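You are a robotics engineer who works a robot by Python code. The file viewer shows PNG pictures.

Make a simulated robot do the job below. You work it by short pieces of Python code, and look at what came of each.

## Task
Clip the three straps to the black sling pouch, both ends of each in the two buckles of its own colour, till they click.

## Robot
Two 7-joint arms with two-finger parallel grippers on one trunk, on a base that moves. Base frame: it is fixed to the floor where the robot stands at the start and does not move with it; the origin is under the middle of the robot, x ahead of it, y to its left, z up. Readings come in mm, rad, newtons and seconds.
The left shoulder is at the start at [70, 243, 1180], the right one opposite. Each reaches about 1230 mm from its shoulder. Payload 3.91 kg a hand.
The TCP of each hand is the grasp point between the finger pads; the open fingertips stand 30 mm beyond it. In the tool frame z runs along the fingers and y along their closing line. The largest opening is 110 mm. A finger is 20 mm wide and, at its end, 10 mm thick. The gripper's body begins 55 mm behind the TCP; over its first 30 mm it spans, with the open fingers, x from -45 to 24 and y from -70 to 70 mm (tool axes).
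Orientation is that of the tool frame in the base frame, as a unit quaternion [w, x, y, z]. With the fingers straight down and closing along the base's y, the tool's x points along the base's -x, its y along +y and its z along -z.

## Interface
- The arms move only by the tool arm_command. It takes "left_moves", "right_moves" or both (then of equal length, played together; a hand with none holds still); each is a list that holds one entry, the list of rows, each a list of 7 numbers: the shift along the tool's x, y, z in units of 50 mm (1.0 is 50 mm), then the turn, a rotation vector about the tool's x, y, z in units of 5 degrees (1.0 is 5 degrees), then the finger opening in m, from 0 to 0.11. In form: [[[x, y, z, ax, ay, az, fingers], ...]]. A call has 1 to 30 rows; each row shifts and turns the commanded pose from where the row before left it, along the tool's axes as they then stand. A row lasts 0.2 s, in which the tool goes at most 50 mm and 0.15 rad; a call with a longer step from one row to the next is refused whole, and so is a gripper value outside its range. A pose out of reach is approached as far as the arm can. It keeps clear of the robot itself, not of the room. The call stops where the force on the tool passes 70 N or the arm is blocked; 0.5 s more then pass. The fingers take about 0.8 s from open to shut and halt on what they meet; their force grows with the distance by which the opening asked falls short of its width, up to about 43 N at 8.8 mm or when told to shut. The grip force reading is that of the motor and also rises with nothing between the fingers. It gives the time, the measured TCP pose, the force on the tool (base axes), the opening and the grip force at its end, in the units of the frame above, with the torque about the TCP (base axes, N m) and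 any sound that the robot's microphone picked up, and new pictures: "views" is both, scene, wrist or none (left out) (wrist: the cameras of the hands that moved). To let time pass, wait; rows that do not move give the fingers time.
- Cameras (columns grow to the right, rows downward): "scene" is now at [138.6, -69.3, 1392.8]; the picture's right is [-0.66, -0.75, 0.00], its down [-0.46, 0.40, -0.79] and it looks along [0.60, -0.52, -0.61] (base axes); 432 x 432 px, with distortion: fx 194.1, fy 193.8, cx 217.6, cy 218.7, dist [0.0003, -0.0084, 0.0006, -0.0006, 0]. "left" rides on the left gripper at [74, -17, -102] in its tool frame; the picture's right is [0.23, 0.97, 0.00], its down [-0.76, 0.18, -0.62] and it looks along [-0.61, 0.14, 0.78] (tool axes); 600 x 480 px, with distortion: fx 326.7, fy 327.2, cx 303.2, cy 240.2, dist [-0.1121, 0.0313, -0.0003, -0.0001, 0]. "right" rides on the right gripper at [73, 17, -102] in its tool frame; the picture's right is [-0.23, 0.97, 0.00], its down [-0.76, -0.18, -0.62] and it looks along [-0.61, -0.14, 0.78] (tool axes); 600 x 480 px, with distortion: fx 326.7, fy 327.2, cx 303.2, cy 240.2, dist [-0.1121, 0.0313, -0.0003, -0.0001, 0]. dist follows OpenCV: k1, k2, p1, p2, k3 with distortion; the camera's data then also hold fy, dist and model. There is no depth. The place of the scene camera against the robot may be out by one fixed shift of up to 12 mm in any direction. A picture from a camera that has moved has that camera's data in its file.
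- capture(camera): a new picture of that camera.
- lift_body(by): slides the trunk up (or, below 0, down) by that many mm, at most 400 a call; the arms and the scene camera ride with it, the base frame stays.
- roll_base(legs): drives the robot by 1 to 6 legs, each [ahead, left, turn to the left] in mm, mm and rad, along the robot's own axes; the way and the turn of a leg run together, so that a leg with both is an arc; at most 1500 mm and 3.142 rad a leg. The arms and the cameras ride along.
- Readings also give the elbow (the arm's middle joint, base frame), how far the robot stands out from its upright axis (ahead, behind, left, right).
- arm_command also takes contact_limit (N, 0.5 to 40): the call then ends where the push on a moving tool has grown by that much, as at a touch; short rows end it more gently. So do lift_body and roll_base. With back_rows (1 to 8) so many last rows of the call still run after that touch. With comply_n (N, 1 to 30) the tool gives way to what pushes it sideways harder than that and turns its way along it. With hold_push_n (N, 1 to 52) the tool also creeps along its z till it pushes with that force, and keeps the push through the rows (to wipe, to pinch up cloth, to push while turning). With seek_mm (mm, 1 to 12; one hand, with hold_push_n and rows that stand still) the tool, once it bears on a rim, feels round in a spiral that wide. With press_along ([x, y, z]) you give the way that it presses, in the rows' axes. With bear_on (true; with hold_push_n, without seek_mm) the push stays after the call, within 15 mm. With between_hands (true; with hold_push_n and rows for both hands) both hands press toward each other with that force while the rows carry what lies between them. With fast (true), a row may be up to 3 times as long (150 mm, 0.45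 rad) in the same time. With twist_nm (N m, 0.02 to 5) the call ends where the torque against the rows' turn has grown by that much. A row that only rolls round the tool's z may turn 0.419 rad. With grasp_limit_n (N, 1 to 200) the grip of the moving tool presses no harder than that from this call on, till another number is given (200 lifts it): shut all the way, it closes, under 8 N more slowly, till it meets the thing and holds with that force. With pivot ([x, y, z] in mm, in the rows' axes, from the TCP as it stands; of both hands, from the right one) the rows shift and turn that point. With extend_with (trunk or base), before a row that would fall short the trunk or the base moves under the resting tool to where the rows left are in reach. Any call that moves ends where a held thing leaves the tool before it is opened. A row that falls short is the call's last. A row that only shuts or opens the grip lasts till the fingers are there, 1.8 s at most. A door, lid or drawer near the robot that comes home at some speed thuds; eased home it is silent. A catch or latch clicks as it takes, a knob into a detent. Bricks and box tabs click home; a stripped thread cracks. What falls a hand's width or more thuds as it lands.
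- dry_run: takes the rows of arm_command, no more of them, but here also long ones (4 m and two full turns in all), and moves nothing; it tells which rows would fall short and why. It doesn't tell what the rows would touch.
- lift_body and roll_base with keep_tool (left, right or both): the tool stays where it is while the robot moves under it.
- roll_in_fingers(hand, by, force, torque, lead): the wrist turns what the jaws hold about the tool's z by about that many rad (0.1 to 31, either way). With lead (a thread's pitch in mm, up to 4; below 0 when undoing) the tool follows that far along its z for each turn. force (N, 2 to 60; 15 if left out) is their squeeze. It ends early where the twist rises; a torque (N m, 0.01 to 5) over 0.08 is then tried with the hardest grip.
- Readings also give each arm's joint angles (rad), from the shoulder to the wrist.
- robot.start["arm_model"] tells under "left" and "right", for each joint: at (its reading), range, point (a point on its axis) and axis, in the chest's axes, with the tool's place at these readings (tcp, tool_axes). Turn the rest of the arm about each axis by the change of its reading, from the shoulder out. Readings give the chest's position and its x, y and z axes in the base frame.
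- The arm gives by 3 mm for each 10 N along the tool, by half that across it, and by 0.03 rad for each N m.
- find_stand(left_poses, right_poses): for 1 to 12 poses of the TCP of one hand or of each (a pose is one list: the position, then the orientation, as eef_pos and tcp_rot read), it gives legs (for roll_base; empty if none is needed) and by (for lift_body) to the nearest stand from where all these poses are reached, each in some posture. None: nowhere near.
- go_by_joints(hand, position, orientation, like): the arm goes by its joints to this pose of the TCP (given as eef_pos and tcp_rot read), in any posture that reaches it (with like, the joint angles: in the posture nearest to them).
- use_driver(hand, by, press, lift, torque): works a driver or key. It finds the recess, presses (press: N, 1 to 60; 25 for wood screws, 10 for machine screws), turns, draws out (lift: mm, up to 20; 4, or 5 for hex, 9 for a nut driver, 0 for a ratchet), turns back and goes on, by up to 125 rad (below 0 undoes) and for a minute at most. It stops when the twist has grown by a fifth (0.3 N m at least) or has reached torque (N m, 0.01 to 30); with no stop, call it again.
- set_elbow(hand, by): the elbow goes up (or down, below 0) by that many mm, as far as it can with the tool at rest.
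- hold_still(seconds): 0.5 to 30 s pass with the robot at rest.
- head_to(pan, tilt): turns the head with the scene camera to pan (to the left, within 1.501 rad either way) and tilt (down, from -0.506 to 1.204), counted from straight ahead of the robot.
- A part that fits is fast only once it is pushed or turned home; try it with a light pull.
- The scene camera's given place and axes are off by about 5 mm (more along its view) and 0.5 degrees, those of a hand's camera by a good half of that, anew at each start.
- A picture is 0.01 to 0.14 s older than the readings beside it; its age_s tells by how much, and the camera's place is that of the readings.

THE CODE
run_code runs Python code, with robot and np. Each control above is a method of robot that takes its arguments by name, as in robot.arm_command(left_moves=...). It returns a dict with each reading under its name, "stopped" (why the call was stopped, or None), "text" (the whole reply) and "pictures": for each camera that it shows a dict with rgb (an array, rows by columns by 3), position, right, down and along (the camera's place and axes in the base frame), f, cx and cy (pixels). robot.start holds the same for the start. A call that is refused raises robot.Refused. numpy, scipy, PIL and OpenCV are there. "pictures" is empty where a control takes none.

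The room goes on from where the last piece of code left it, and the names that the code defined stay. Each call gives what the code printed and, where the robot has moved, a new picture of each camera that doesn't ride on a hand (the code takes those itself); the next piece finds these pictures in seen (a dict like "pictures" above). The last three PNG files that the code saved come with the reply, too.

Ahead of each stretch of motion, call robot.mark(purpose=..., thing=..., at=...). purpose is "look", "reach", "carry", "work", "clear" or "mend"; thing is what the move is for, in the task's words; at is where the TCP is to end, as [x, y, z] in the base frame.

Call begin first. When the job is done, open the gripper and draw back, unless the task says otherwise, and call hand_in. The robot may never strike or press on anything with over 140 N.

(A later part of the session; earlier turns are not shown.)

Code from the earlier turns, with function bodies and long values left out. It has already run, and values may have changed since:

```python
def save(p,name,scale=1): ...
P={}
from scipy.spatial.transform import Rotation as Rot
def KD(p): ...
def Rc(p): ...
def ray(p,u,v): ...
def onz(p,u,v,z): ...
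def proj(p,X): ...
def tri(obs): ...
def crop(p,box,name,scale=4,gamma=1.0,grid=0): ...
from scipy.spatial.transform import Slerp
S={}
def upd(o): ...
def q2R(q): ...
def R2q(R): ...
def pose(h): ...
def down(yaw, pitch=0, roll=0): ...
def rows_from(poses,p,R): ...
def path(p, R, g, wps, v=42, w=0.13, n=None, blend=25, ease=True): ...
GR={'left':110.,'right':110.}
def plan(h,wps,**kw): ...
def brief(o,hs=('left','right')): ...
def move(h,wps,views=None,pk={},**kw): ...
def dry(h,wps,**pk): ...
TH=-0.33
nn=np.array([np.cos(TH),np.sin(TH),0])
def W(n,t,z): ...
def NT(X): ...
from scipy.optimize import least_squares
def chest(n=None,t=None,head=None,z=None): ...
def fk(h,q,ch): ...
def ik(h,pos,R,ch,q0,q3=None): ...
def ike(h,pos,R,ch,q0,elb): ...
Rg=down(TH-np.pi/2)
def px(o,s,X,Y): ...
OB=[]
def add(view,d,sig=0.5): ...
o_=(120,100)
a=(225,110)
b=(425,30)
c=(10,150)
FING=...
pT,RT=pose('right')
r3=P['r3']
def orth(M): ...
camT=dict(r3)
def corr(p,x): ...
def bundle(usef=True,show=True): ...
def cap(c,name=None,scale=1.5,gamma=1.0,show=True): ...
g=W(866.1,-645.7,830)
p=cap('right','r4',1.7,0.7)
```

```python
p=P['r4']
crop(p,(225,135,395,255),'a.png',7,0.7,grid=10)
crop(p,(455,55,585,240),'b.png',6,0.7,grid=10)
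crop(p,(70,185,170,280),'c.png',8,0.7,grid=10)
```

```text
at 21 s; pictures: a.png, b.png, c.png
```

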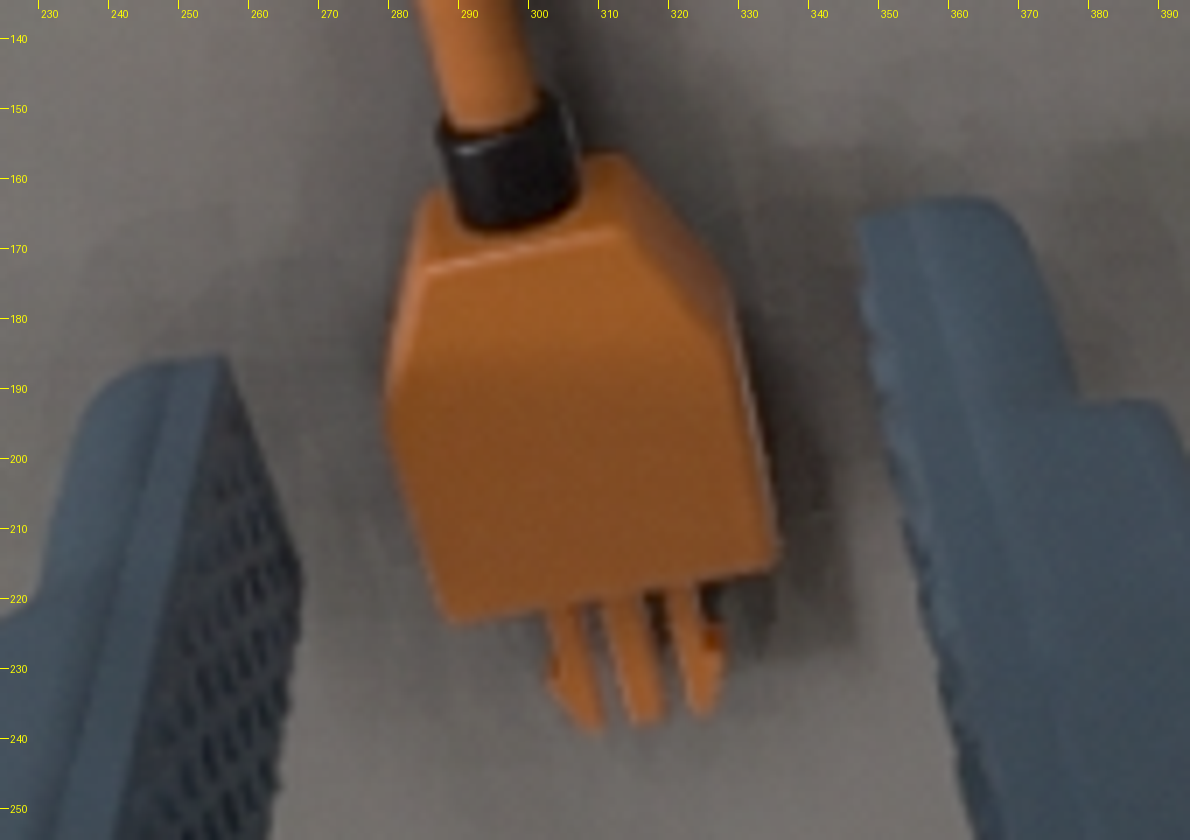

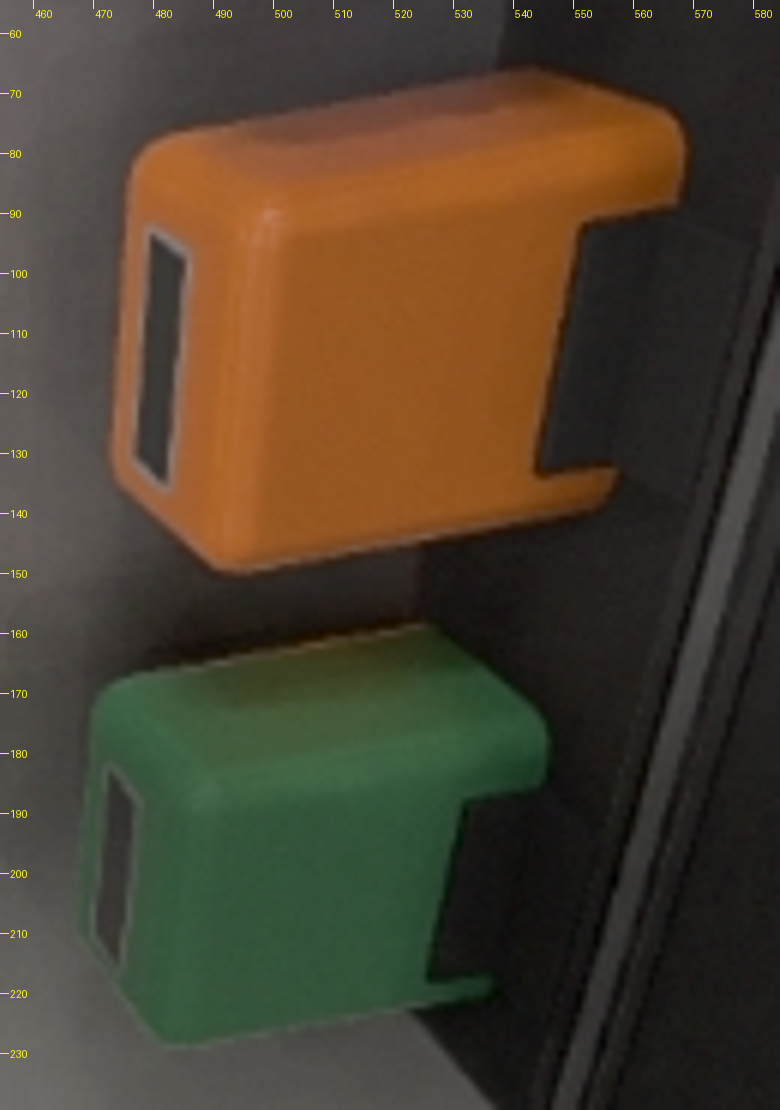

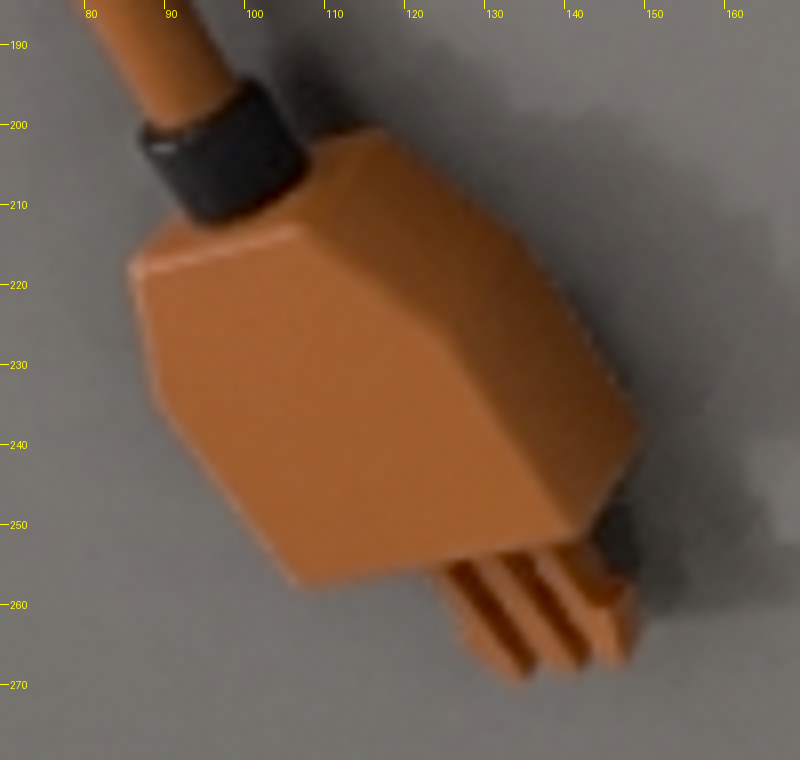

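```python
a=(225,135);b=(455,55);c=(70,185)
add('r4',dict(B1=px(a,7,448,624),B2=px(a,7,778,566),B3=px(a,7,386,408),B4=px(a,7,727,335),B5=px(a,7,425,271),B6=px(a,7,620,231),
   o1=px(b,6,161,361),g1=px(b,6,115,872),o1L=px(b,6,582,224),o1R=px(b,6,534,476),g1L=px(b,6,465,799),g1R=px(b,6,427,982),
   A1=px(c,8,298,588),A2=px(c,8,584,536),A3=px(c,8,158,399),A4=px(c,8,443,333),A5=px(c,8,133,268),A6=px(c,8,298,231)))
FING+= [((10,-20.95,30),px(a,7,225,355)),((-10,-20.95,30),px(a,7,303,580)),((10,20.95,30),px(a,7,859,220))]
camT['position']=np.array([74.2,16.8,-101.3])
def bundle(usef=True,show=True,sp=.4,sr=.0015):
    from collections import Counter
    cnt=Counter(o[1] for o in OB); names=[k for k in cnt if cnt[k]>1]; views=sorted({o[0] for o in OB})
    X0=[tri([(P[o[0]],o[2],o[3]) for o in OB if o[1]==k])[0] for k in names]
    nv=len(views)
    def f(x):
        res=[x[:3]/np.array([2.5,2.5,4]),x[3:6]/0.005]; dv=x[6:6+6*nv].reshape(-1,6); Xs=x[6+6*nv:].reshape(-1,3)
        res.append((dv/np.array([sp]*3+[sr]*3)).ravel())
        for i,v in enumerate(views):
            c=corr(P[v],x[:6]+dv[i]); os=[o for o in OB if o[0]==v and o[1] in names]
            uv=proj(c,[Xs[names.index(o[1])] for o in os])
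            res.append(((uv-np.array([o[2:4] for o in os]))/np.array([o[4] for o in os])[:,None]).ravel())
        if usef: res.append(((proj(corr(camT,x[:6]),[a for a,b in FING])-np.array([b for a,b in FING]))/3).ravel())
        return np.concatenate(res)
    r=least_squares(f,np.r_[np.zeros(6+6*nv),np.ravel(X0)],x_scale='jac',loss='soft_l1',f_scale=2)
    C=np.sqrt(np.diag(np.linalg.inv(r.jac.T@r.jac)))
    Xs=dict(zip(names,r.x[6+6*nv:].reshape(-1,3)))
    print('cam',r.x[:3],np.degrees(r.x[3:6]),'sd',C[:3],np.degrees(C[3:6]),'cost',r.cost,len(r.fun))
    print('fing',(proj(corr(camT,r.x[:6]),[a for a,b in FING])-np.array([b for a,b in FING])).ravel())
    if show:
        for i,k in enumerate(names): print(k,NT(Xs[k]),C[6+6*nv+3*i:9+6*nv+3*i])
        for i,v in enumerate(views): print(v,r.x[6+6*i:9+6*i],np.degrees(r.x[9+6*i:12+6*i]))
    return r.x[:6],Xs
bundle(False,True)
CX,XS=bundle(True)
```

```text
cam [-1.41 -2.45 -5.77] [-0.15 -0.09 -0.06] sd [1.34 2.5  3.42] [0.17 0.21 0.21] cost 24.23836691233356 170
fing [ 1.82  4.71  2.65  6.28  0.18  5.27  0.49  5.15  1.66  6.74  1.94  4.6
  3.    6.19 -0.2   5.27]
g2 [ 942.19 -457.84  820.01] [2.28 1.51 5.28]
o2 [ 941.56 -497.47  820.61] [2.57 1.76 5.95]
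b1 [ 941.13 -576.37  820.71] [3.77 4.21 8.75]
o1 [ 942.37 -617.01  818.87] [1.44 1.57 4.58]
A1 [ 743.44 -657.77  807.8 ] [0.79 0.84 4.05]
A2 [ 767.97 -657.69  808.44] [0.81 0.87 4.05]
sc [ 654.24 -646.62  801.58] [0.83 0.86 4.05]
g1 [ 941.83 -656.19  819.64] [1.32 2.09 4.68]
A3 [ 743.1  -640.6   807.39] [0.92 0.83 4.07]
A4 [ 767.11 -640.45  807.56] [0.9  0.85 4.07]
A5 [ 748.96 -630.01  807.95] [0.89 0.83 4.06]
A6 [ 762.11 -630.09  807.9 ] [0.91 0.84 4.07]
B1 [ 853.47 -658.09  808.2 ] [0.97 1.17 4.21]
B2 [ 877.84 -658.62  807.98] [1.01 1.35 4.31]
B3 [ 853.38 -641.21  806.08] [0.97 1.1  4.21]
B4 [ 877.74 -640.53  807.06] [1.02 1.29 4.34]
B5 [ 859.09 -630.64  807.3 ] [0.97 1.08 4.21]
B6 [ 872.41 -630.09  808.86] [1.   1.14 4.25]
o1L [ 962.35 -609.34  829.32] [1.68 1.67 4.55]
o1R [ 962.05 -624.45  829.9 ] [1.64 1.86 4.61]
g1L [ 962.43 -648.92  828.91] [1.56 2.15 4.63]
g1R [ 961.6  -663.49  830.36] [1.49 2.26 4.58]
r1 [ 0.11 -0.22 -0.12] [-0.08 -0.01 -0.06]
r2 [-0.32  0.44  0.55] [0.11 0.03 0.07]
r3 [ 0.13 -0.19 -0.2 ] [-0.03  0.01 -0.02]
r4 [-0.07 -0.06 -0.19] [-0.01 -0.01  0.01]
right [0.09 0.01 0.  ] [ 0.   -0.03 -0.  ]
cam [-0.24  0.17 -7.56] [-0.16  0.1  -0.05] sd [0.76 0.69 1.9 ] [0.15 0.17 0.2 ] cost 27.07561323551907 186
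fing [ 1.15 -0.13  1.93  1.37 -1.92  0.43  0.64  0.34  1.65  1.87  1.15 -0.23
  2.18  1.29 -2.19  0.43]
g2 [ 943.35 -458.8   822.18] [2.09 1.29 3.77]
o2 [ 942.6  -498.5   822.92] [2.43 1.56 4.62]
b1 [ 941.47 -577.23  824.01] [3.61 4.1  7.74]
o1 [ 942.84 -618.04  821.85] [1.09 1.39 2.61]
A1 [ 743.78 -658.48  811.05] [0.73 0.72 1.6 ]
A2 [ 768.33 -658.44  811.65] [0.72 0.73 1.61]
sc [ 654.56 -647.09  805.07] [0.77 0.79 1.59]
g1 [ 942.22 -657.21  822.57] [1.   1.96 2.82]
A3 [ 743.5  -641.28  810.69] [0.85 0.72 1.64]
A4 [ 767.53 -641.18  810.81] [0.81 0.72 1.66]
A5 [ 749.39 -630.69  811.24] [0.81 0.71 1.62]
A6 [ 762.55 -630.81  811.17] [0.83 0.71 1.65]
B1 [ 853.88 -658.98  811.27] [0.78 1.   1.96]
B2 [ 878.24 -659.53  811.03] [0.77 1.19 2.17]
B3 [ 853.82 -642.09  809.16] [0.76 0.92 1.96]
B4 [ 878.17 -641.45  810.11] [0.76 1.11 2.21]
B5 [ 859.55 -631.53  810.38] [0.73 0.89 1.95]
B6 [ 872.87 -631.01  811.91] [0.73 0.95 2.03]
o1L [ 962.95 -610.49  832.07] [1.33 1.46 2.61]
o1R [ 962.59 -625.59  832.68] [1.31 1.68 2.71]
g1L [ 962.87 -650.02  831.75] [1.24 2.   2.77]
g1R [ 962.03 -664.59  833.17] [1.17 2.12 2.69]
r1 [ 0.07 -0.23 -0.12] [-0.08  0.   -0.05]
r2 [-0.47  0.49  0.6 ] [0.12 0.06 0.06]
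r3 [ 0.22 -0.25 -0.27] [-0.04  0.01 -0.02]
r4 [-0.08 -0.13 -0.27] [-0.02 -0.01  0.01]
right [ 0.07 -0.01  0.  ] [-0.   -0.02 -0.  ]
at 21 s; pictures: none, as the robot has not moved
```

```python
o=move('right',[(W(866.0,-646,821),Rg,38)],pk=dict(n=10,ease=False),contact_limit=3)
print(NT(pose('right')[0]))
p=cap('right','r5',1.7,0.7,show=False); crop(p,(225,135,395,275),'a.png',7,0.7,grid=10)
print(NT(pose('right')[0]),S['right_force'],S['right_grip_width'])
```

```text
stopped: stopped in row 7 (right hand): the force on the tool changed by as much as was asked; the commanded pose now lies on the row's line, as far along as the tool got t 23.1
right [610.8, -891.8, 830.4] [0.0, 0.814, 0.581, 0.001] F [-0.8, 1.0, 1.5] T [-0.02, 0.0, -0.02] w 39.2 gf 0.0 elb [363.2, -444.7, 1037.8]
  | right joints allow a turn about the tool's z of: [2.443, -4.538]
  | stopped in row 7 (right hand): the force on the tool changed by as much as was asked; the commanded pose now lies on the row's line, as far along as the tool got
[ 866.82 -645.76  830.4 ]
[ 866.82 -645.76  830.4 ] [-0.8, 1.0, 1.5] 39.2
at 23 s; pictures: scene, a.png
```

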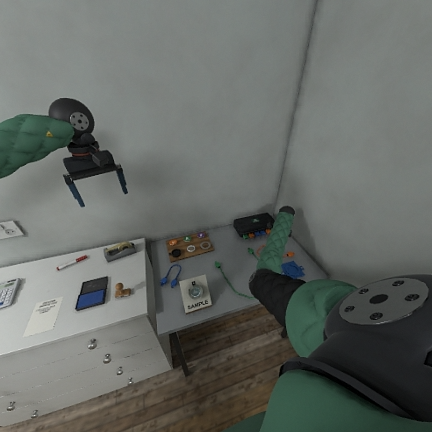

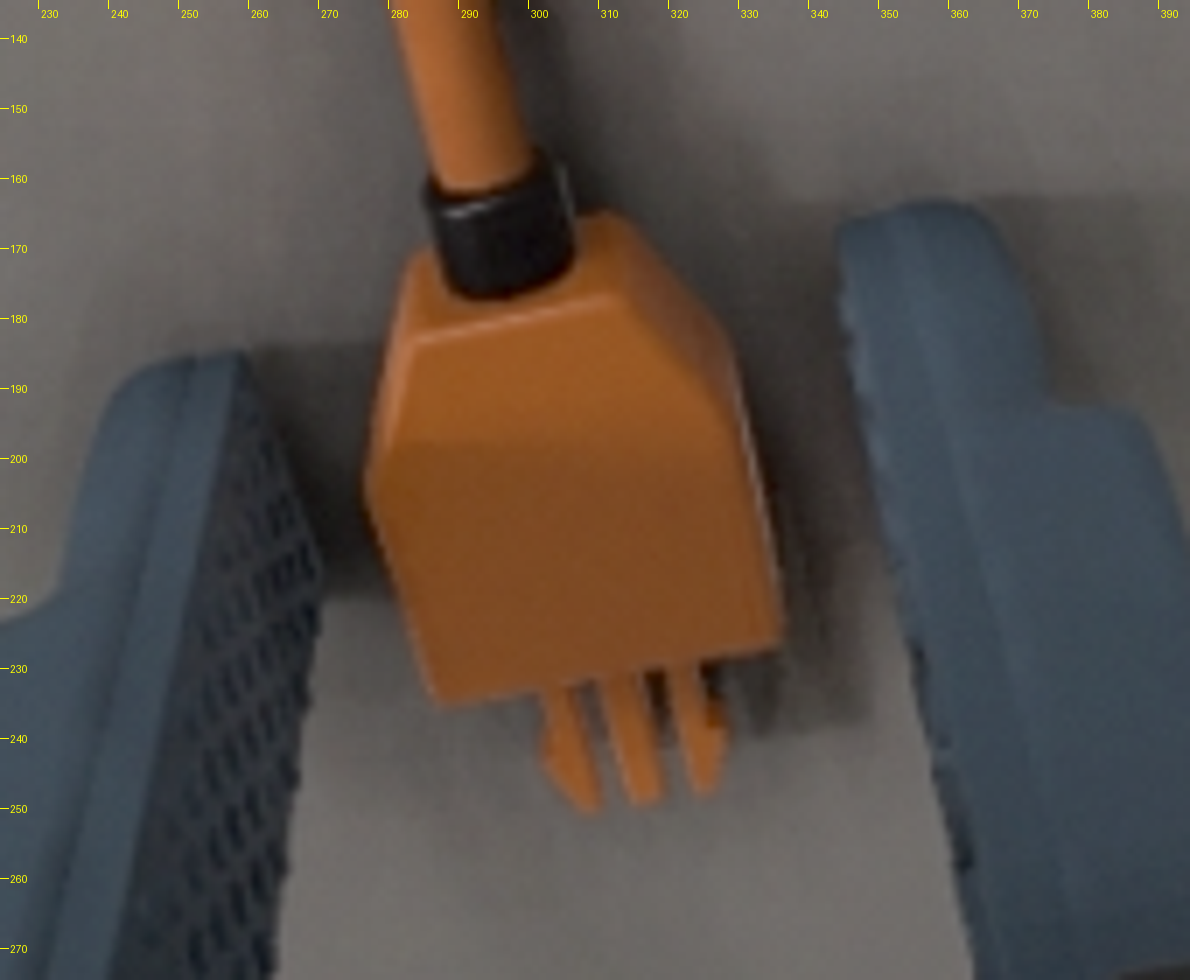

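```python
def raw(h,rows,**kw):
    o=upd(robot.arm_command(**{h+'_moves':[rows]},**kw)); GR[h]=rows[-1][6]*1000; brief(o,(h,)); print('NT',NT(pose(h)[0])); return o
o=raw('right',[[0,0,-1.3/50,0,0,0,0.033],[0,0,0,0,0,0,0.0]])
p=cap('right','r6',1.7,0.7,show=False); crop(p,(225,135,395,275),'a.png',7,0.7,grid=10)
```

```text
stopped: None t 23.8
right [609.6, -891.5, 832.1] [-0.001, 0.814, 0.581, 0.0] F [0.2, 0.4, 0.3] T [0.0, 0.0, -0.02] w 23.8 gf 43.2 elb [366.9, -446.4, 1038.8]
  | right joints allow a turn about the tool's z of: [2.443, -4.538]
NT [ 865.59 -645.86  832.1 ]
at 24 s; pictures: scene, a.png
```

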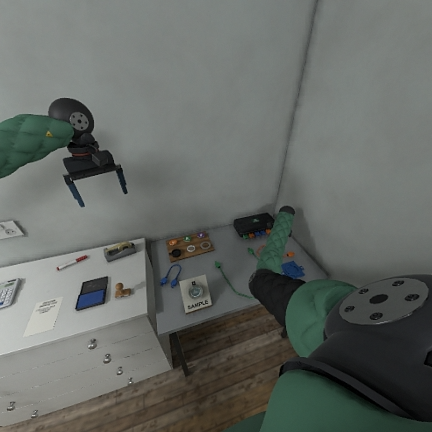

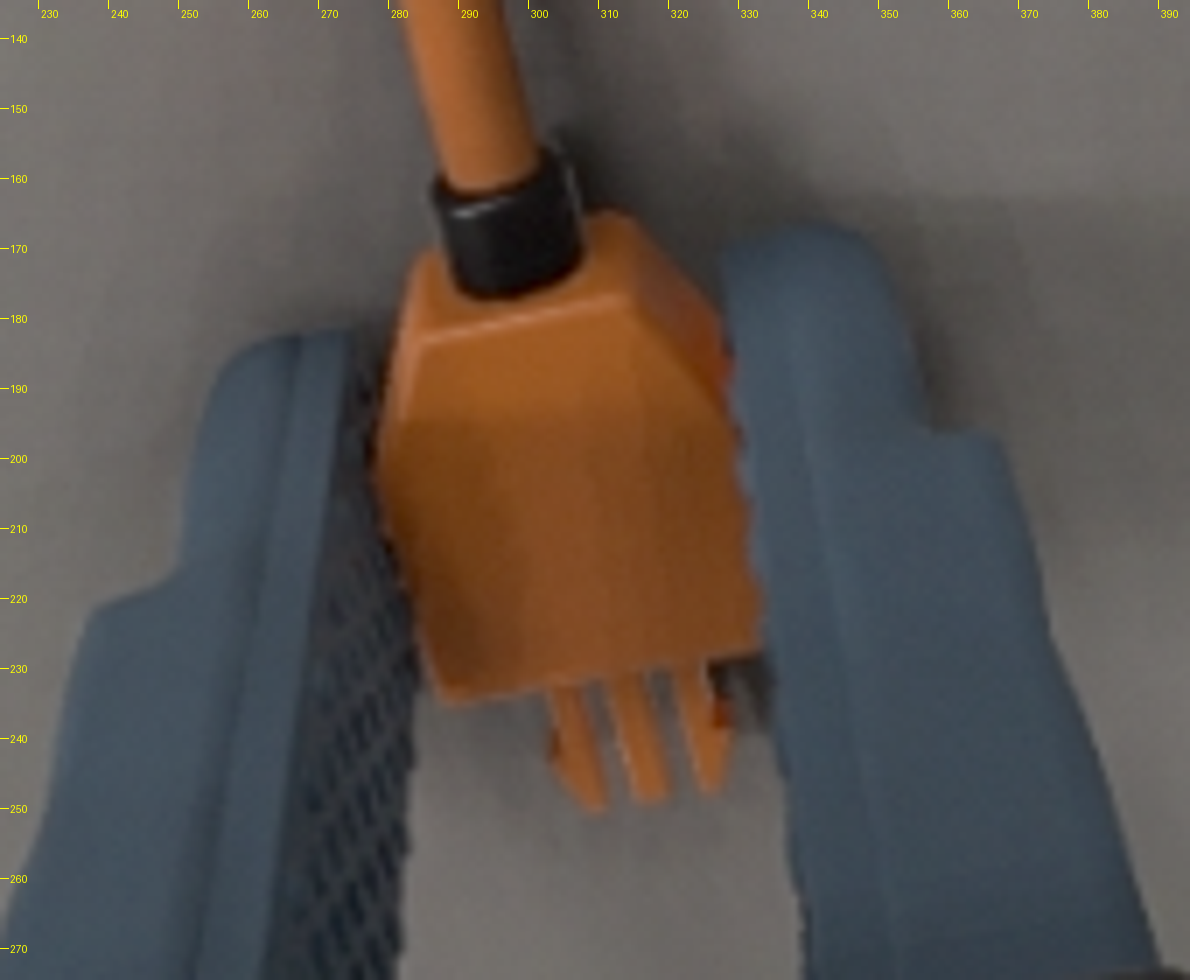

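```python
pre=W(895,-498.7,850)
robot.mark(purpose='carry',thing='orange strap',at=list(pre))
d=np.radians
o=move('right',[(W(866,-642,865),down(TH-d(84)),0),(W(878,-590,893),down(TH-d(40)),0),(W(891,-515,875),down(TH-d(4)),0),(pre,down(TH),0)],pk=dict(v=30,w=0.12))
print(NT(pose('right')[0]),NT(np.array(S['right_elbow'])))
p=cap('right','r7',1.7,0.7); crop(p,(240,150,400,300),'a.png',7,0.7,grid=10)
```

```text
stopped: None t 27.3
right [688.0, -762.3, 849.9] [0.004, 0.164, 0.986, 0.0] F [-0.3, 0.0, -0.2] T [-0.01, -0.01, -0.02] w 23.8 gf 43.2 elb [307.5, -419.3, 994.9]
  | right joints allow a turn about the tool's z of: [4.014, -3.142]
[ 897.9  -498.23  849.9 ] [ 426.78 -297.03  994.9 ]
at 27 s; pictures: scene, r7.png, a.png
```

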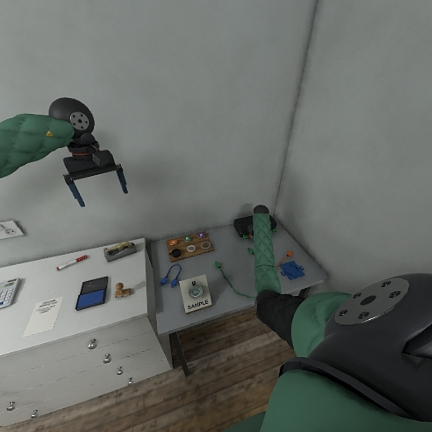

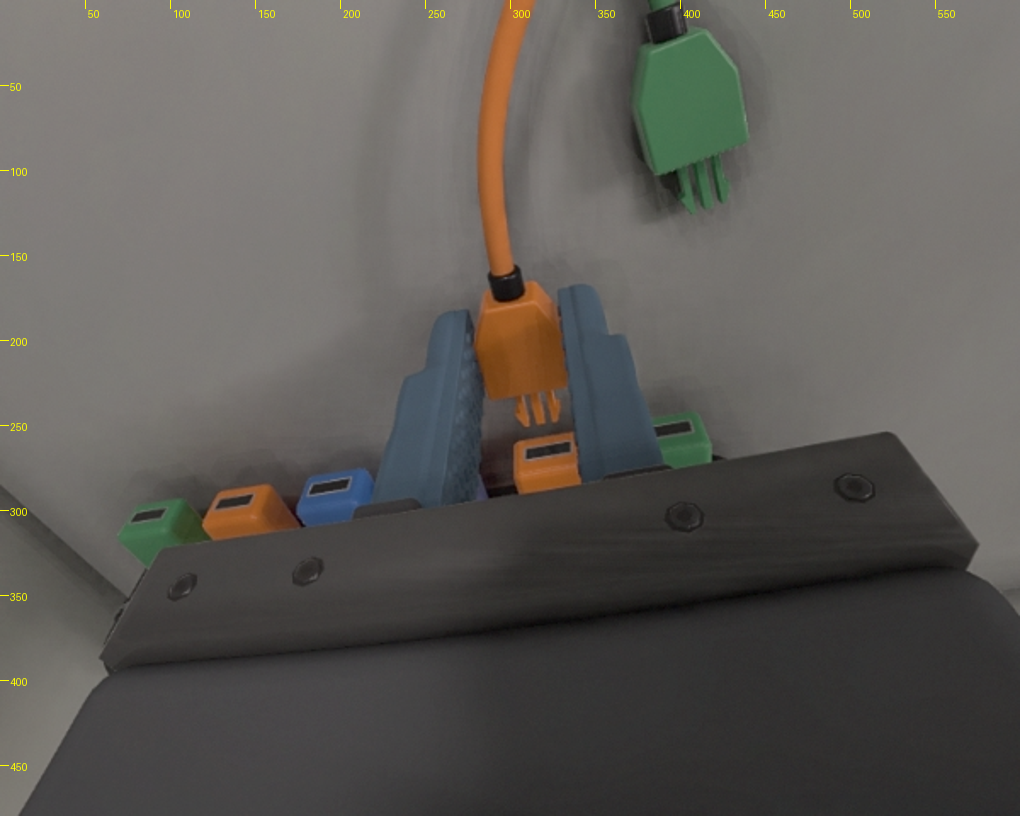

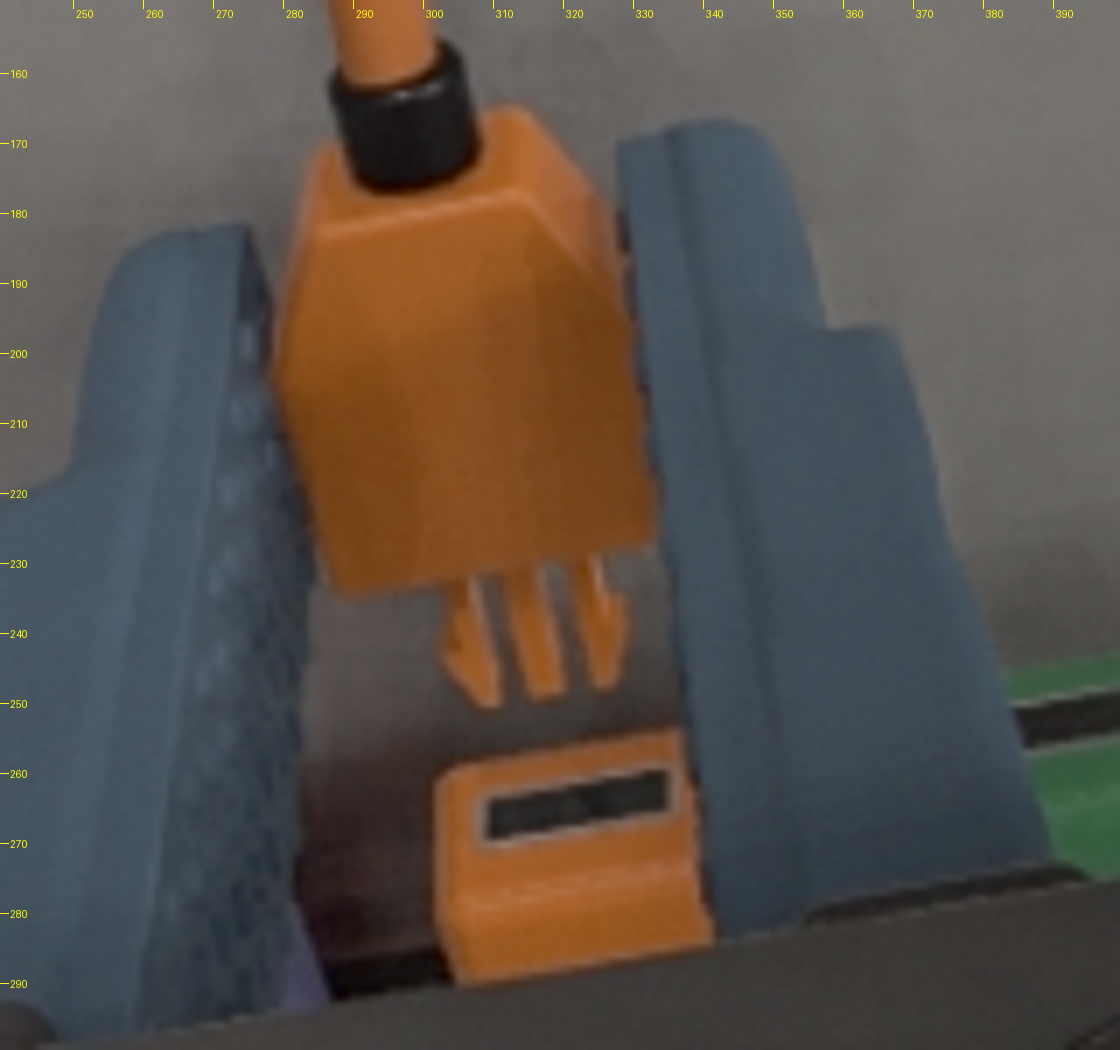

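```python
crop(P['r7'],(60,265,230,335),'a.png',7,0.7,grid=10)
crop(P['r7'],(360,0,460,135),'b.png',7,0.7,grid=10)
crop(P['r5'],(455,55,600,260),'c.png',5,0.7,grid=10)
```

```text
at 27 s; pictures: a.png, b.png, c.png
```

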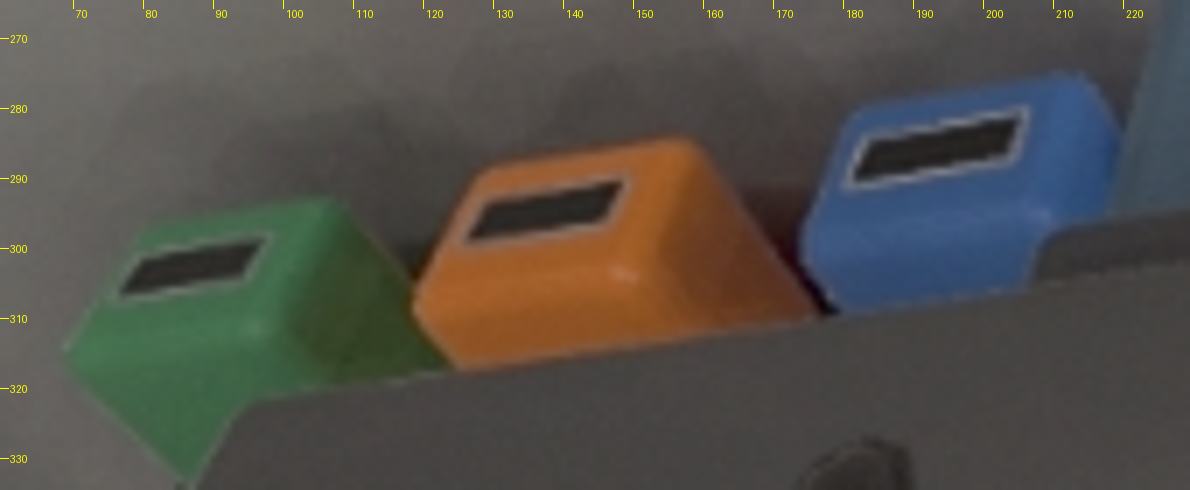

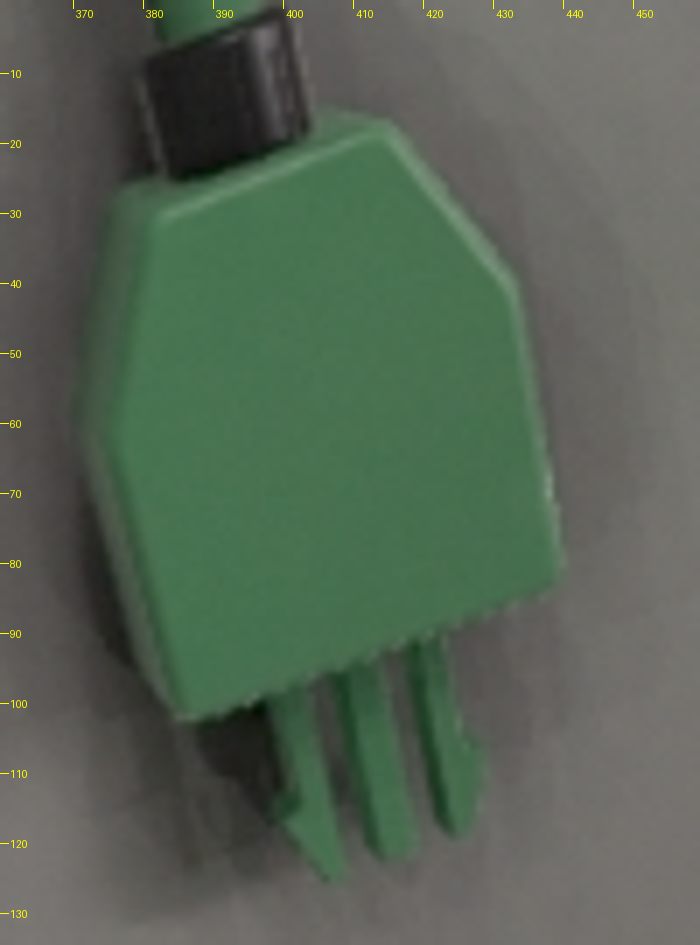

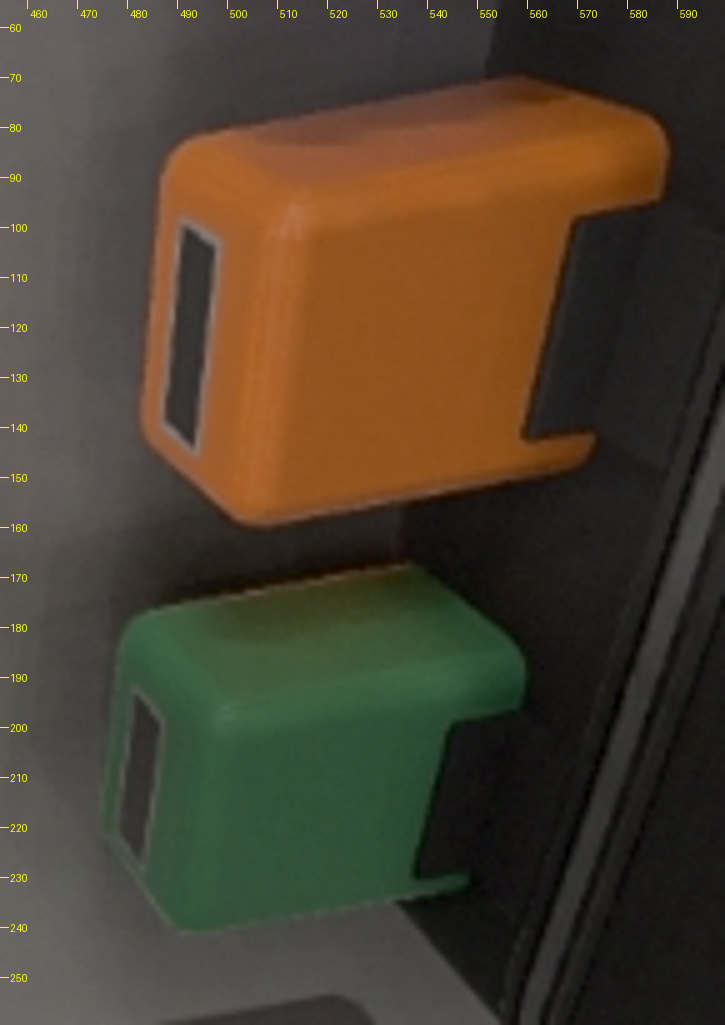

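```python
a=(60,265)
add('r7',dict(g1=px(a,7,194,266),o1=px(a,7,546,210),b1=px(a,7,937,148),o2=px((240,150),7,578,805)),0.3)
a=(225,135);c=(455,55)
add('r5',dict(o1=px(c,5,191,335),g1=px(c,5,141,779),o1L=px(c,5,573,219),o1R=px(c,5,521,441),g1L=px(c,5,450,724),g1R=px(c,5,411,880),
  B1=px(a,7,438,706),B2=px(a,7,783,645),B3=px(a,7,366,490),B4=px(a,7,728,410),B5=px(a,7,415,342),B6=px(a,7,619,298),Bt=px(a,7,647,803),Bb=px(a,7,617,211)))
add('r4',dict(Bt=px((225,135),7,646,724),Bb=px((225,135),7,620,152),At=px((70,185),8,570,672),Ab=px((70,185),8,381,127),A2b=px((70,185),8,648,432)))
add('r3',dict(Bt=px((225,110),7,619,629),Bb=px((225,110),7,590,126),At=px((10,150),7,1050,563),Ab=px((10,150),7,924,129),A2b=px((10,150),7,1114,372)))
add('r2',dict(At=px((120,100),6,162,440),Bt=px((120,100),6,857,763),Bb=px((120,100),6,1030,560)),1.0)
OB[:]=[o for o in OB if not(o[0]=='r2' and o[1]=='Bb')]
CX,XS=bundle(True)
```

```text
cam [-0.37  0.13 -8.72] [-0.11  0.04 -0.08] sd [0.59 0.68 1.15] [0.12 0.12 0.18] cost 37.53414112964086 258
fing [ 1.44  0.06  2.11  1.31 -2.39  0.78  1.29  0.45  2.16  1.76  1.39 -0.03
  2.32  1.23 -2.58  0.76]
g2 [ 943.38 -458.23  823.08] [1.99 0.81 3.22]
o2 [ 943.03 -497.95  823.18] [1.55 0.91 2.27]
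b1 [ 942.78 -577.38  822.99] [1.   1.33 1.95]
o1 [ 943.54 -617.92  821.96] [0.63 0.9  1.54]
A1 [ 743.76 -658.38  811.34] [0.63 0.52 1.36]
A2 [ 768.34 -658.38  811.9 ] [0.62 0.53 1.37]
sc [ 654.44 -646.98  805.28] [0.67 0.61 1.38]
g1 [ 943.22 -657.65  822.16] [0.6  1.22 1.64]
A3 [ 743.45 -641.17  810.9 ] [0.77 0.5  1.44]
A4 [ 767.52 -641.09  811.01] [0.72 0.51 1.45]
A5 [ 749.34 -630.56  811.44] [0.72 0.47 1.42]
A6 [ 762.53 -630.68  811.37] [0.74 0.48 1.45]
B1 [ 854.16 -659.06  811.47] [0.62 0.8  1.63]
B2 [ 878.6  -659.59  811.27] [0.57 0.99 1.79]
B3 [ 854.02 -641.91  809.72] [0.59 0.72 1.65]
B4 [ 878.45 -641.38  810.12] [0.56 0.95 1.94]
B5 [ 859.88 -631.64  810.3 ] [0.55 0.68 1.67]
B6 [ 873.23 -631.1   811.63] [0.52 0.74 1.73]
o1L [ 964.03 -610.54  831.69] [0.95 1.11 1.89]
o1R [ 963.86 -626.01  831.94] [0.92 1.29 1.94]
g1L [ 963.88 -650.4   831.53] [0.84 1.49 1.92]
g1R [ 963.12 -665.29  832.74] [0.8  1.61 1.89]
Bt [ 866.08 -673.82  808.42] [0.81 1.32 2.18]
Bb [ 873.53 -629.98  801.71] [0.82 1.33 3.47]
At [ 755.98 -673.58  807.44] [1.32 0.73 1.82]
Ab [ 762.48 -630.41  798.81] [2.65 0.62 3.4 ]
A2b [ 768.29 -658.59  799.62] [2.78 1.09 3.46]
r1 [ 0.1  -0.21 -0.13] [-0.08 -0.01 -0.04]
r2 [-0.41  0.5   0.7 ] [0.13 0.04 0.07]
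r3 [ 0.39 -0.16 -0.11] [-0.03 -0.02 -0.05]
r4 [ 0.14 -0.13  0.01] [-0.02  0.   -0.01]
r5 [-0.45 -0.12 -0.53] [-0.02  0.02  0.02]
r7 [-0.07  0.01 -0.02] [ 0.    0.01 -0.  ]
right [ 0.05 -0.03  0.  ] [-0.01 -0.02 -0.  ]
at 27 s; pictures: none, as the robot has not moved
```

```python
def onplane(p,u,v,nrm,c):
    o,d=ray(p,u,v); return o+d*(c-o@nrm)/(d@nrm)
cT=corr(camT,CX); p=corr(P['r7'],CX)
tip=onplane(cT,317.4,249.1,np.array([1.,0,0]),-28); print('tip tool',tip)
for k,uv in dict(fl=px((240,150),7,338,598),rl=px((240,150),7,318,234),rr=px((240,150),7,525,194)).items(): print(k,onplane(cT,*uv,np.array([0,0,1.]),20.3))
sl=onplane(p,*px((240,150),7,578,805),nn,943.2); print('slot',NT(sl))
for uv in [(486,800),(669,768),(669,808),(486,841)]: print(NT(onplane(p,*px((240,150),7,*uv),nn,943.2)))
pT,RT=P['r7']['tcp']; print('cam in tool',RT.inv().apply(P['r7']['position']-pT))
# tool pose from the camera's own pose
def tool_from_cam(p):
    R=Rot.from_matrix(orth(Rc(p)).T@orth(Rc(camT))); return np.array(p['position'])-R.apply(camT['position']),R
pT2,RT2=tool_from_cam(P['r7']); print(NT(pT),NT(pT2),np.degrees((RT2*down(TH).inv()).as_rotvec()),np.degrees((RT*down(TH).inv()).as_rotvec()))
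print('tip world',NT(pT2+RT2.apply(tip)))
for k in('r4','r5','r6'): print(k,NT(tool_from_cam(P[k])[0]),NT(P[k]['tcp'][0]))
```

```text
tip tool [-28.    -0.18  20.78]
fl [-15.21 -12.55  20.3 ]
rl [13.15 -6.28 20.3 ]
rr [12.89  7.05 20.3 ]
slot [ 943.2  -497.85  823.  ]
[ 943.2  -505.43  820.54]
[ 943.2  -490.21  820.5 ]
[ 943.2  -490.57  825.15]
[ 943.2  -505.49  825.34]
cam in tool [  73.94   18.11 -101.86]
[ 897.9  -498.23  849.9 ] [ 897.8  -497.06  850.23] [-0.14 -0.21  0.1 ] [-0.08 -0.45  0.02]
tip world [ 925.89 -497.21  829.57]
r4 [ 866.37 -644.93  840.36] [ 866.09 -644.84  840.5 ]
r5 [ 867.12 -645.77  829.6 ] [ 866.82 -645.76  830.4 ]
r6 [ 865.51 -646.02  831.75] [ 865.59 -645.86  832.1 ]
at 27 s; pictures: none, as the robot has not moved
```

```python
def est(h='right',name=None):
    p=cap(h,name,show=False); a,Ra=p['tcp']; b,Rb=tool_from_cam(p)
    R=Slerp([0,1],Rot.concatenate([Ra,Rb]))(0.5)
    print('est',NT(a),NT(b),'rot err n,t,z',NT(np.degrees((R*down(TH).inv()).as_rotvec())))
    return (a+b)/2,R,p
def go(h,frm,wps,pk={},**kw):
    rows=rows_from(path(frm[0],frm[1],GR[h],wps,**pk),frm[0],frm[1]); return raw(h,rows,**kw)
robot.mark(purpose='carry',thing='orange strap',at=list(W(912,-498,846.7)))
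e=((pT+pT2)/2,RT2)
o=go('right',e,[(W(906,-498.1,846.7),down(TH),0),(W(912,-498.1,846.7),down(TH),0)],pk=dict(v=6))
e=est('right','r8'); crop(P['r8'],(260,190,370,300),'a.png',9,0.7,grid=10)
```

```text
stopped: None t 28.3
right [697.9, -767.4, 846.0] [0.0, 0.165, 0.986, 0.001] F [-0.6, -0.3, 0.0] T [0.0, -0.01, 0.03] w 23.8 gf 43.1 elb [318.0, -429.6, 999.0]
  | right joints allow a turn about the tool's z of: [4.014, -3.142]
NT [ 908.91 -499.84  846.  ]
est [ 908.91 -499.84  846.  ] [ 910.31 -498.91  846.72] rot err n,t,z [ 0.13  0.03 -0.09]
at 28 s; pictures: scene, a.png
```

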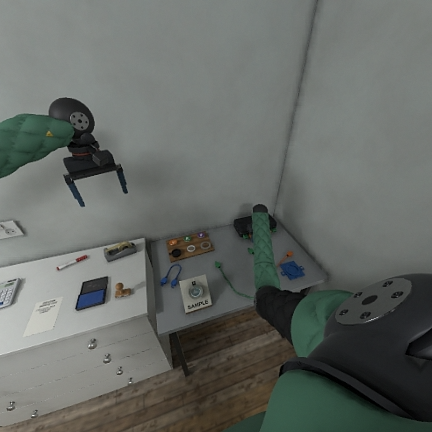

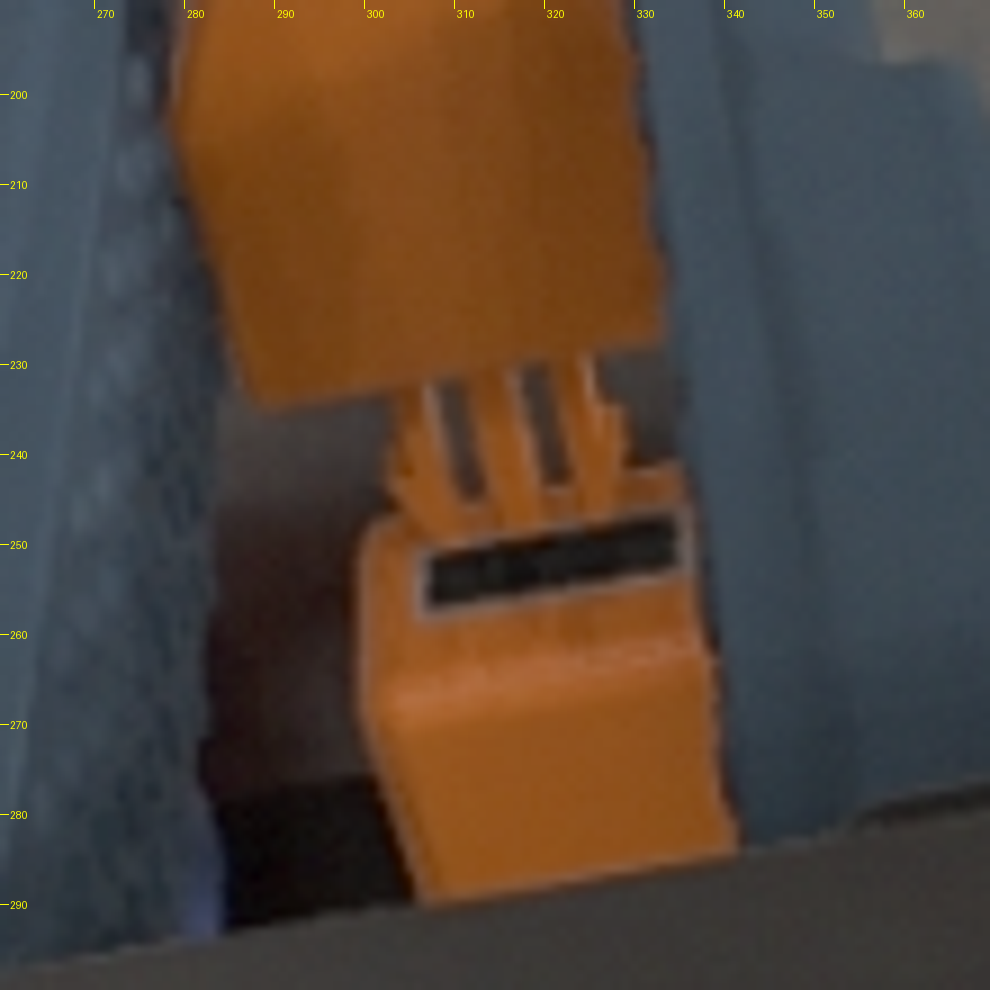

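```python
uv=px((260,190),9,554,561)
for z in(23,24,25): print(z,onplane(cT,*uv,np.array([0,0,1.]),z))
print(NT(onplane(corr(P['r8'],CX),*uv,nn,943.2)))
for z in(21,22,23): print('tip',onplane(cT,317.4,249.1,np.array([0,0,1.]),z))
```

```text
23 [-32.15   1.01  23.  ]
24 [-33.     0.88  24.  ]
25 [-33.85   0.76  25.  ]
[ 943.2  -497.99  822.82]
tip [-28.19  -0.21  21.  ]
tip [-29.02  -0.35  22.  ]
tip [-29.85  -0.49  23.  ]
at 28 s; pictures: none, as the robot has not moved
```

```python
robot.mark(purpose='work',thing='orange strap',at=list(W(930,-498,846.7)))
rows=[[-1.0/50,1.15/50,0,0,0,0,0]]+[[-1.5/50,0,0,0,0,0,0]]*14
o=raw('right',rows,contact_limit=5)
e=est('right','r9'); crop(P['r9'],(260,170,400,310),'a.png',7,0.7,grid=10);  crop(P['r9'],(0,0,600,480),'b.png',1.7,0.7,grid=50)
print(NT(np.array(S['right_force'])))
```

```text
stopped: None t 31.7
right [719.6, -773.3, 846.1] [0.0, 0.165, 0.986, 0.001] F [-0.3, 0.3, -1.4] T [0.04, 0.07, 0.01] w 23.8 gf 43.0 elb [338.0, -435.0, 1014.5]
  | right joints allow a turn about the tool's z of: [3.84, -3.142]
NT [ 931.35 -498.39  846.1 ]
est [ 931.35 -498.39  846.1 ] [ 931.73 -496.6   846.84] rot err n,t,z [ 0.11  0.1  -0.03]
[-0.38  0.19 -1.4 ]
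at 32 s; pictures: scene, a.png, b.png
```

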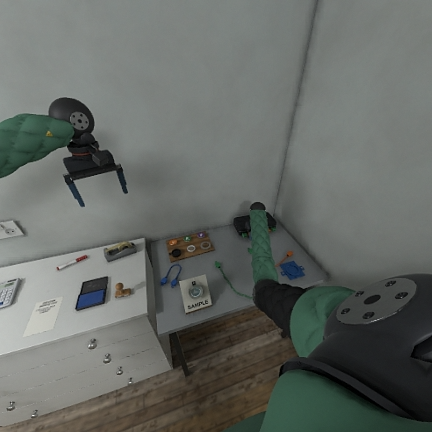

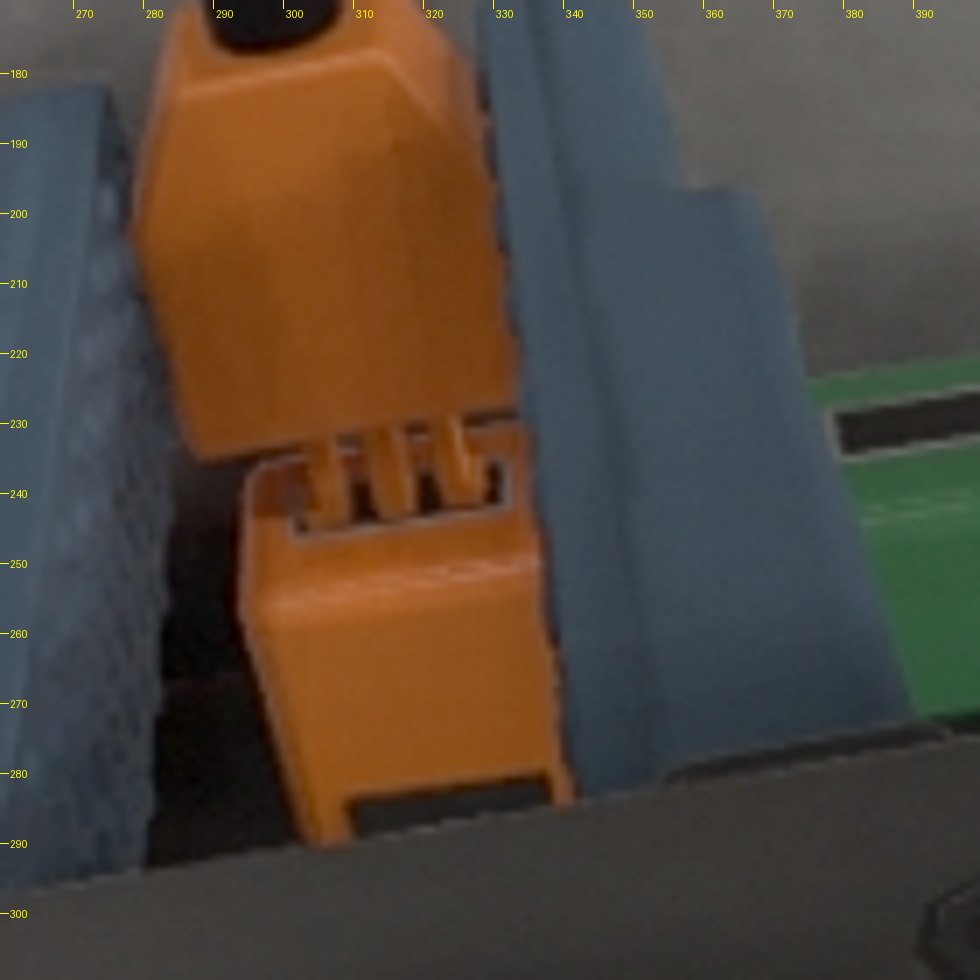

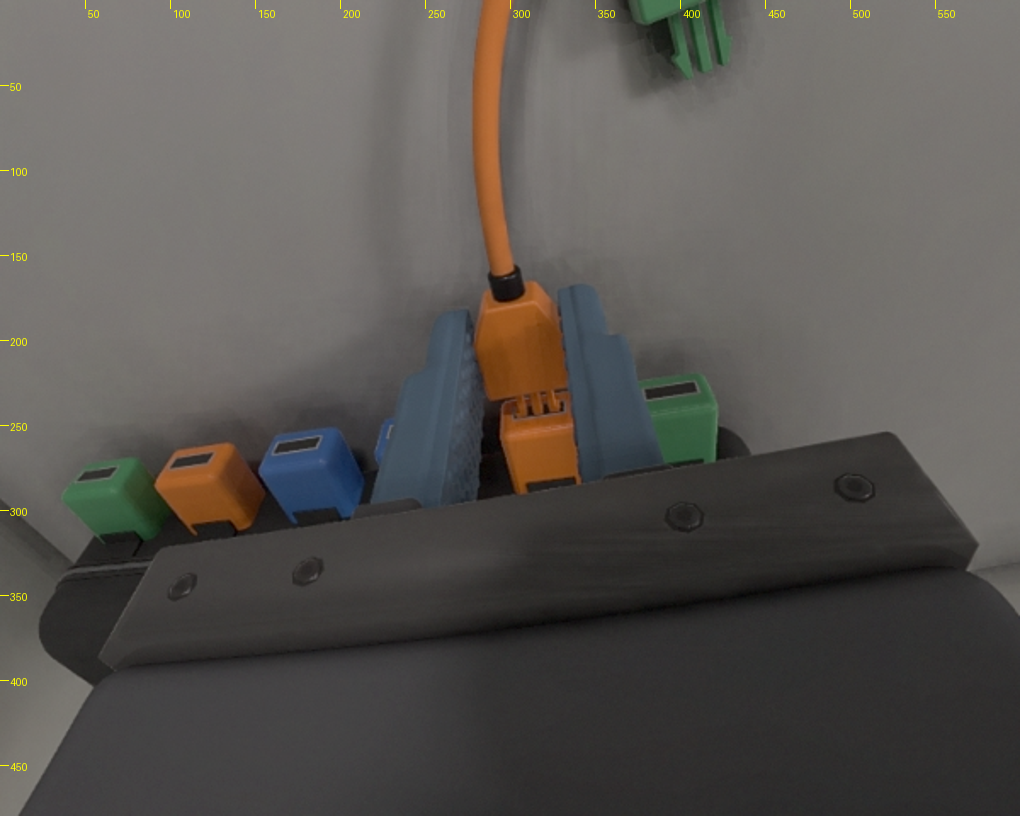

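```python
def slots(name,guess,show=True):
    # dark slot centroid near each guessed pixel
    p=P[name]; g=p['rgb'].astype(float).max(2); out={}
    for k,(u,v) in guess.items():
        r=22; u0,v0=int(u)-r,int(v)-r; sub=g[v0:v0+2*r,u0:u0+2*r]
        c=sub[r-1:r+2,r-1:r+2].mean(); 
        from scipy import ndimage as ni
        lab,n=ni.label(sub<c+22); m=lab==lab[r,r]
        w=ni.binary_dilation(m)*np.clip((c+44-sub)/44,0,1)
        yy,xx=np.mgrid[:2*r,:2*r]; uv=(u0+(w*xx).sum()/w.sum(),v0+(w*yy).sum()/w.sum())
        out[k]=onz(corr(p,CX),*uv,822.8)
        if show: print(k,np.array(uv),m.sum(),NT(out[k]))
    return out
sl=slots('r9',dict(g1=(56.5,279),o1=(113,270),b1=(174,260.5),g2=(394,229)))
print(NT(onz(corr(P['r9'],CX),*px((260,170),7,400,499),822.8)))
sl=slots('r7',dict(g1=(87,302.5),o1=(137.5,294.5),b1=(193,285.5),o2=(322,264.5)))
```

```text
g1 [ 56.65 278.59] 95 [ 949.05 -656.26  822.8 ]
o1 [112.35 270.51] 104 [ 950.96 -616.2   822.8 ]
b1 [174.26 261.48] 130 [ 952.84 -576.22  822.8 ]
g2 [393.96 229.31] 179 [ 958.53 -456.55  822.8 ]
[ 956.71 -496.4   822.8 ]
g1 [ 86.86 302.7 ] 82 [ 942.8  -657.01  822.8 ]
o1 [137.59 294.74] 88 [ 942.97 -617.01  822.8 ]
b1 [193.36 285.81] 109 [ 943.12 -577.44  822.8 ]
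o2 [322.19 264.48] 138 [ 943.38 -497.81  822.8 ]
at 32 s; pictures: none, as the robot has not moved
```

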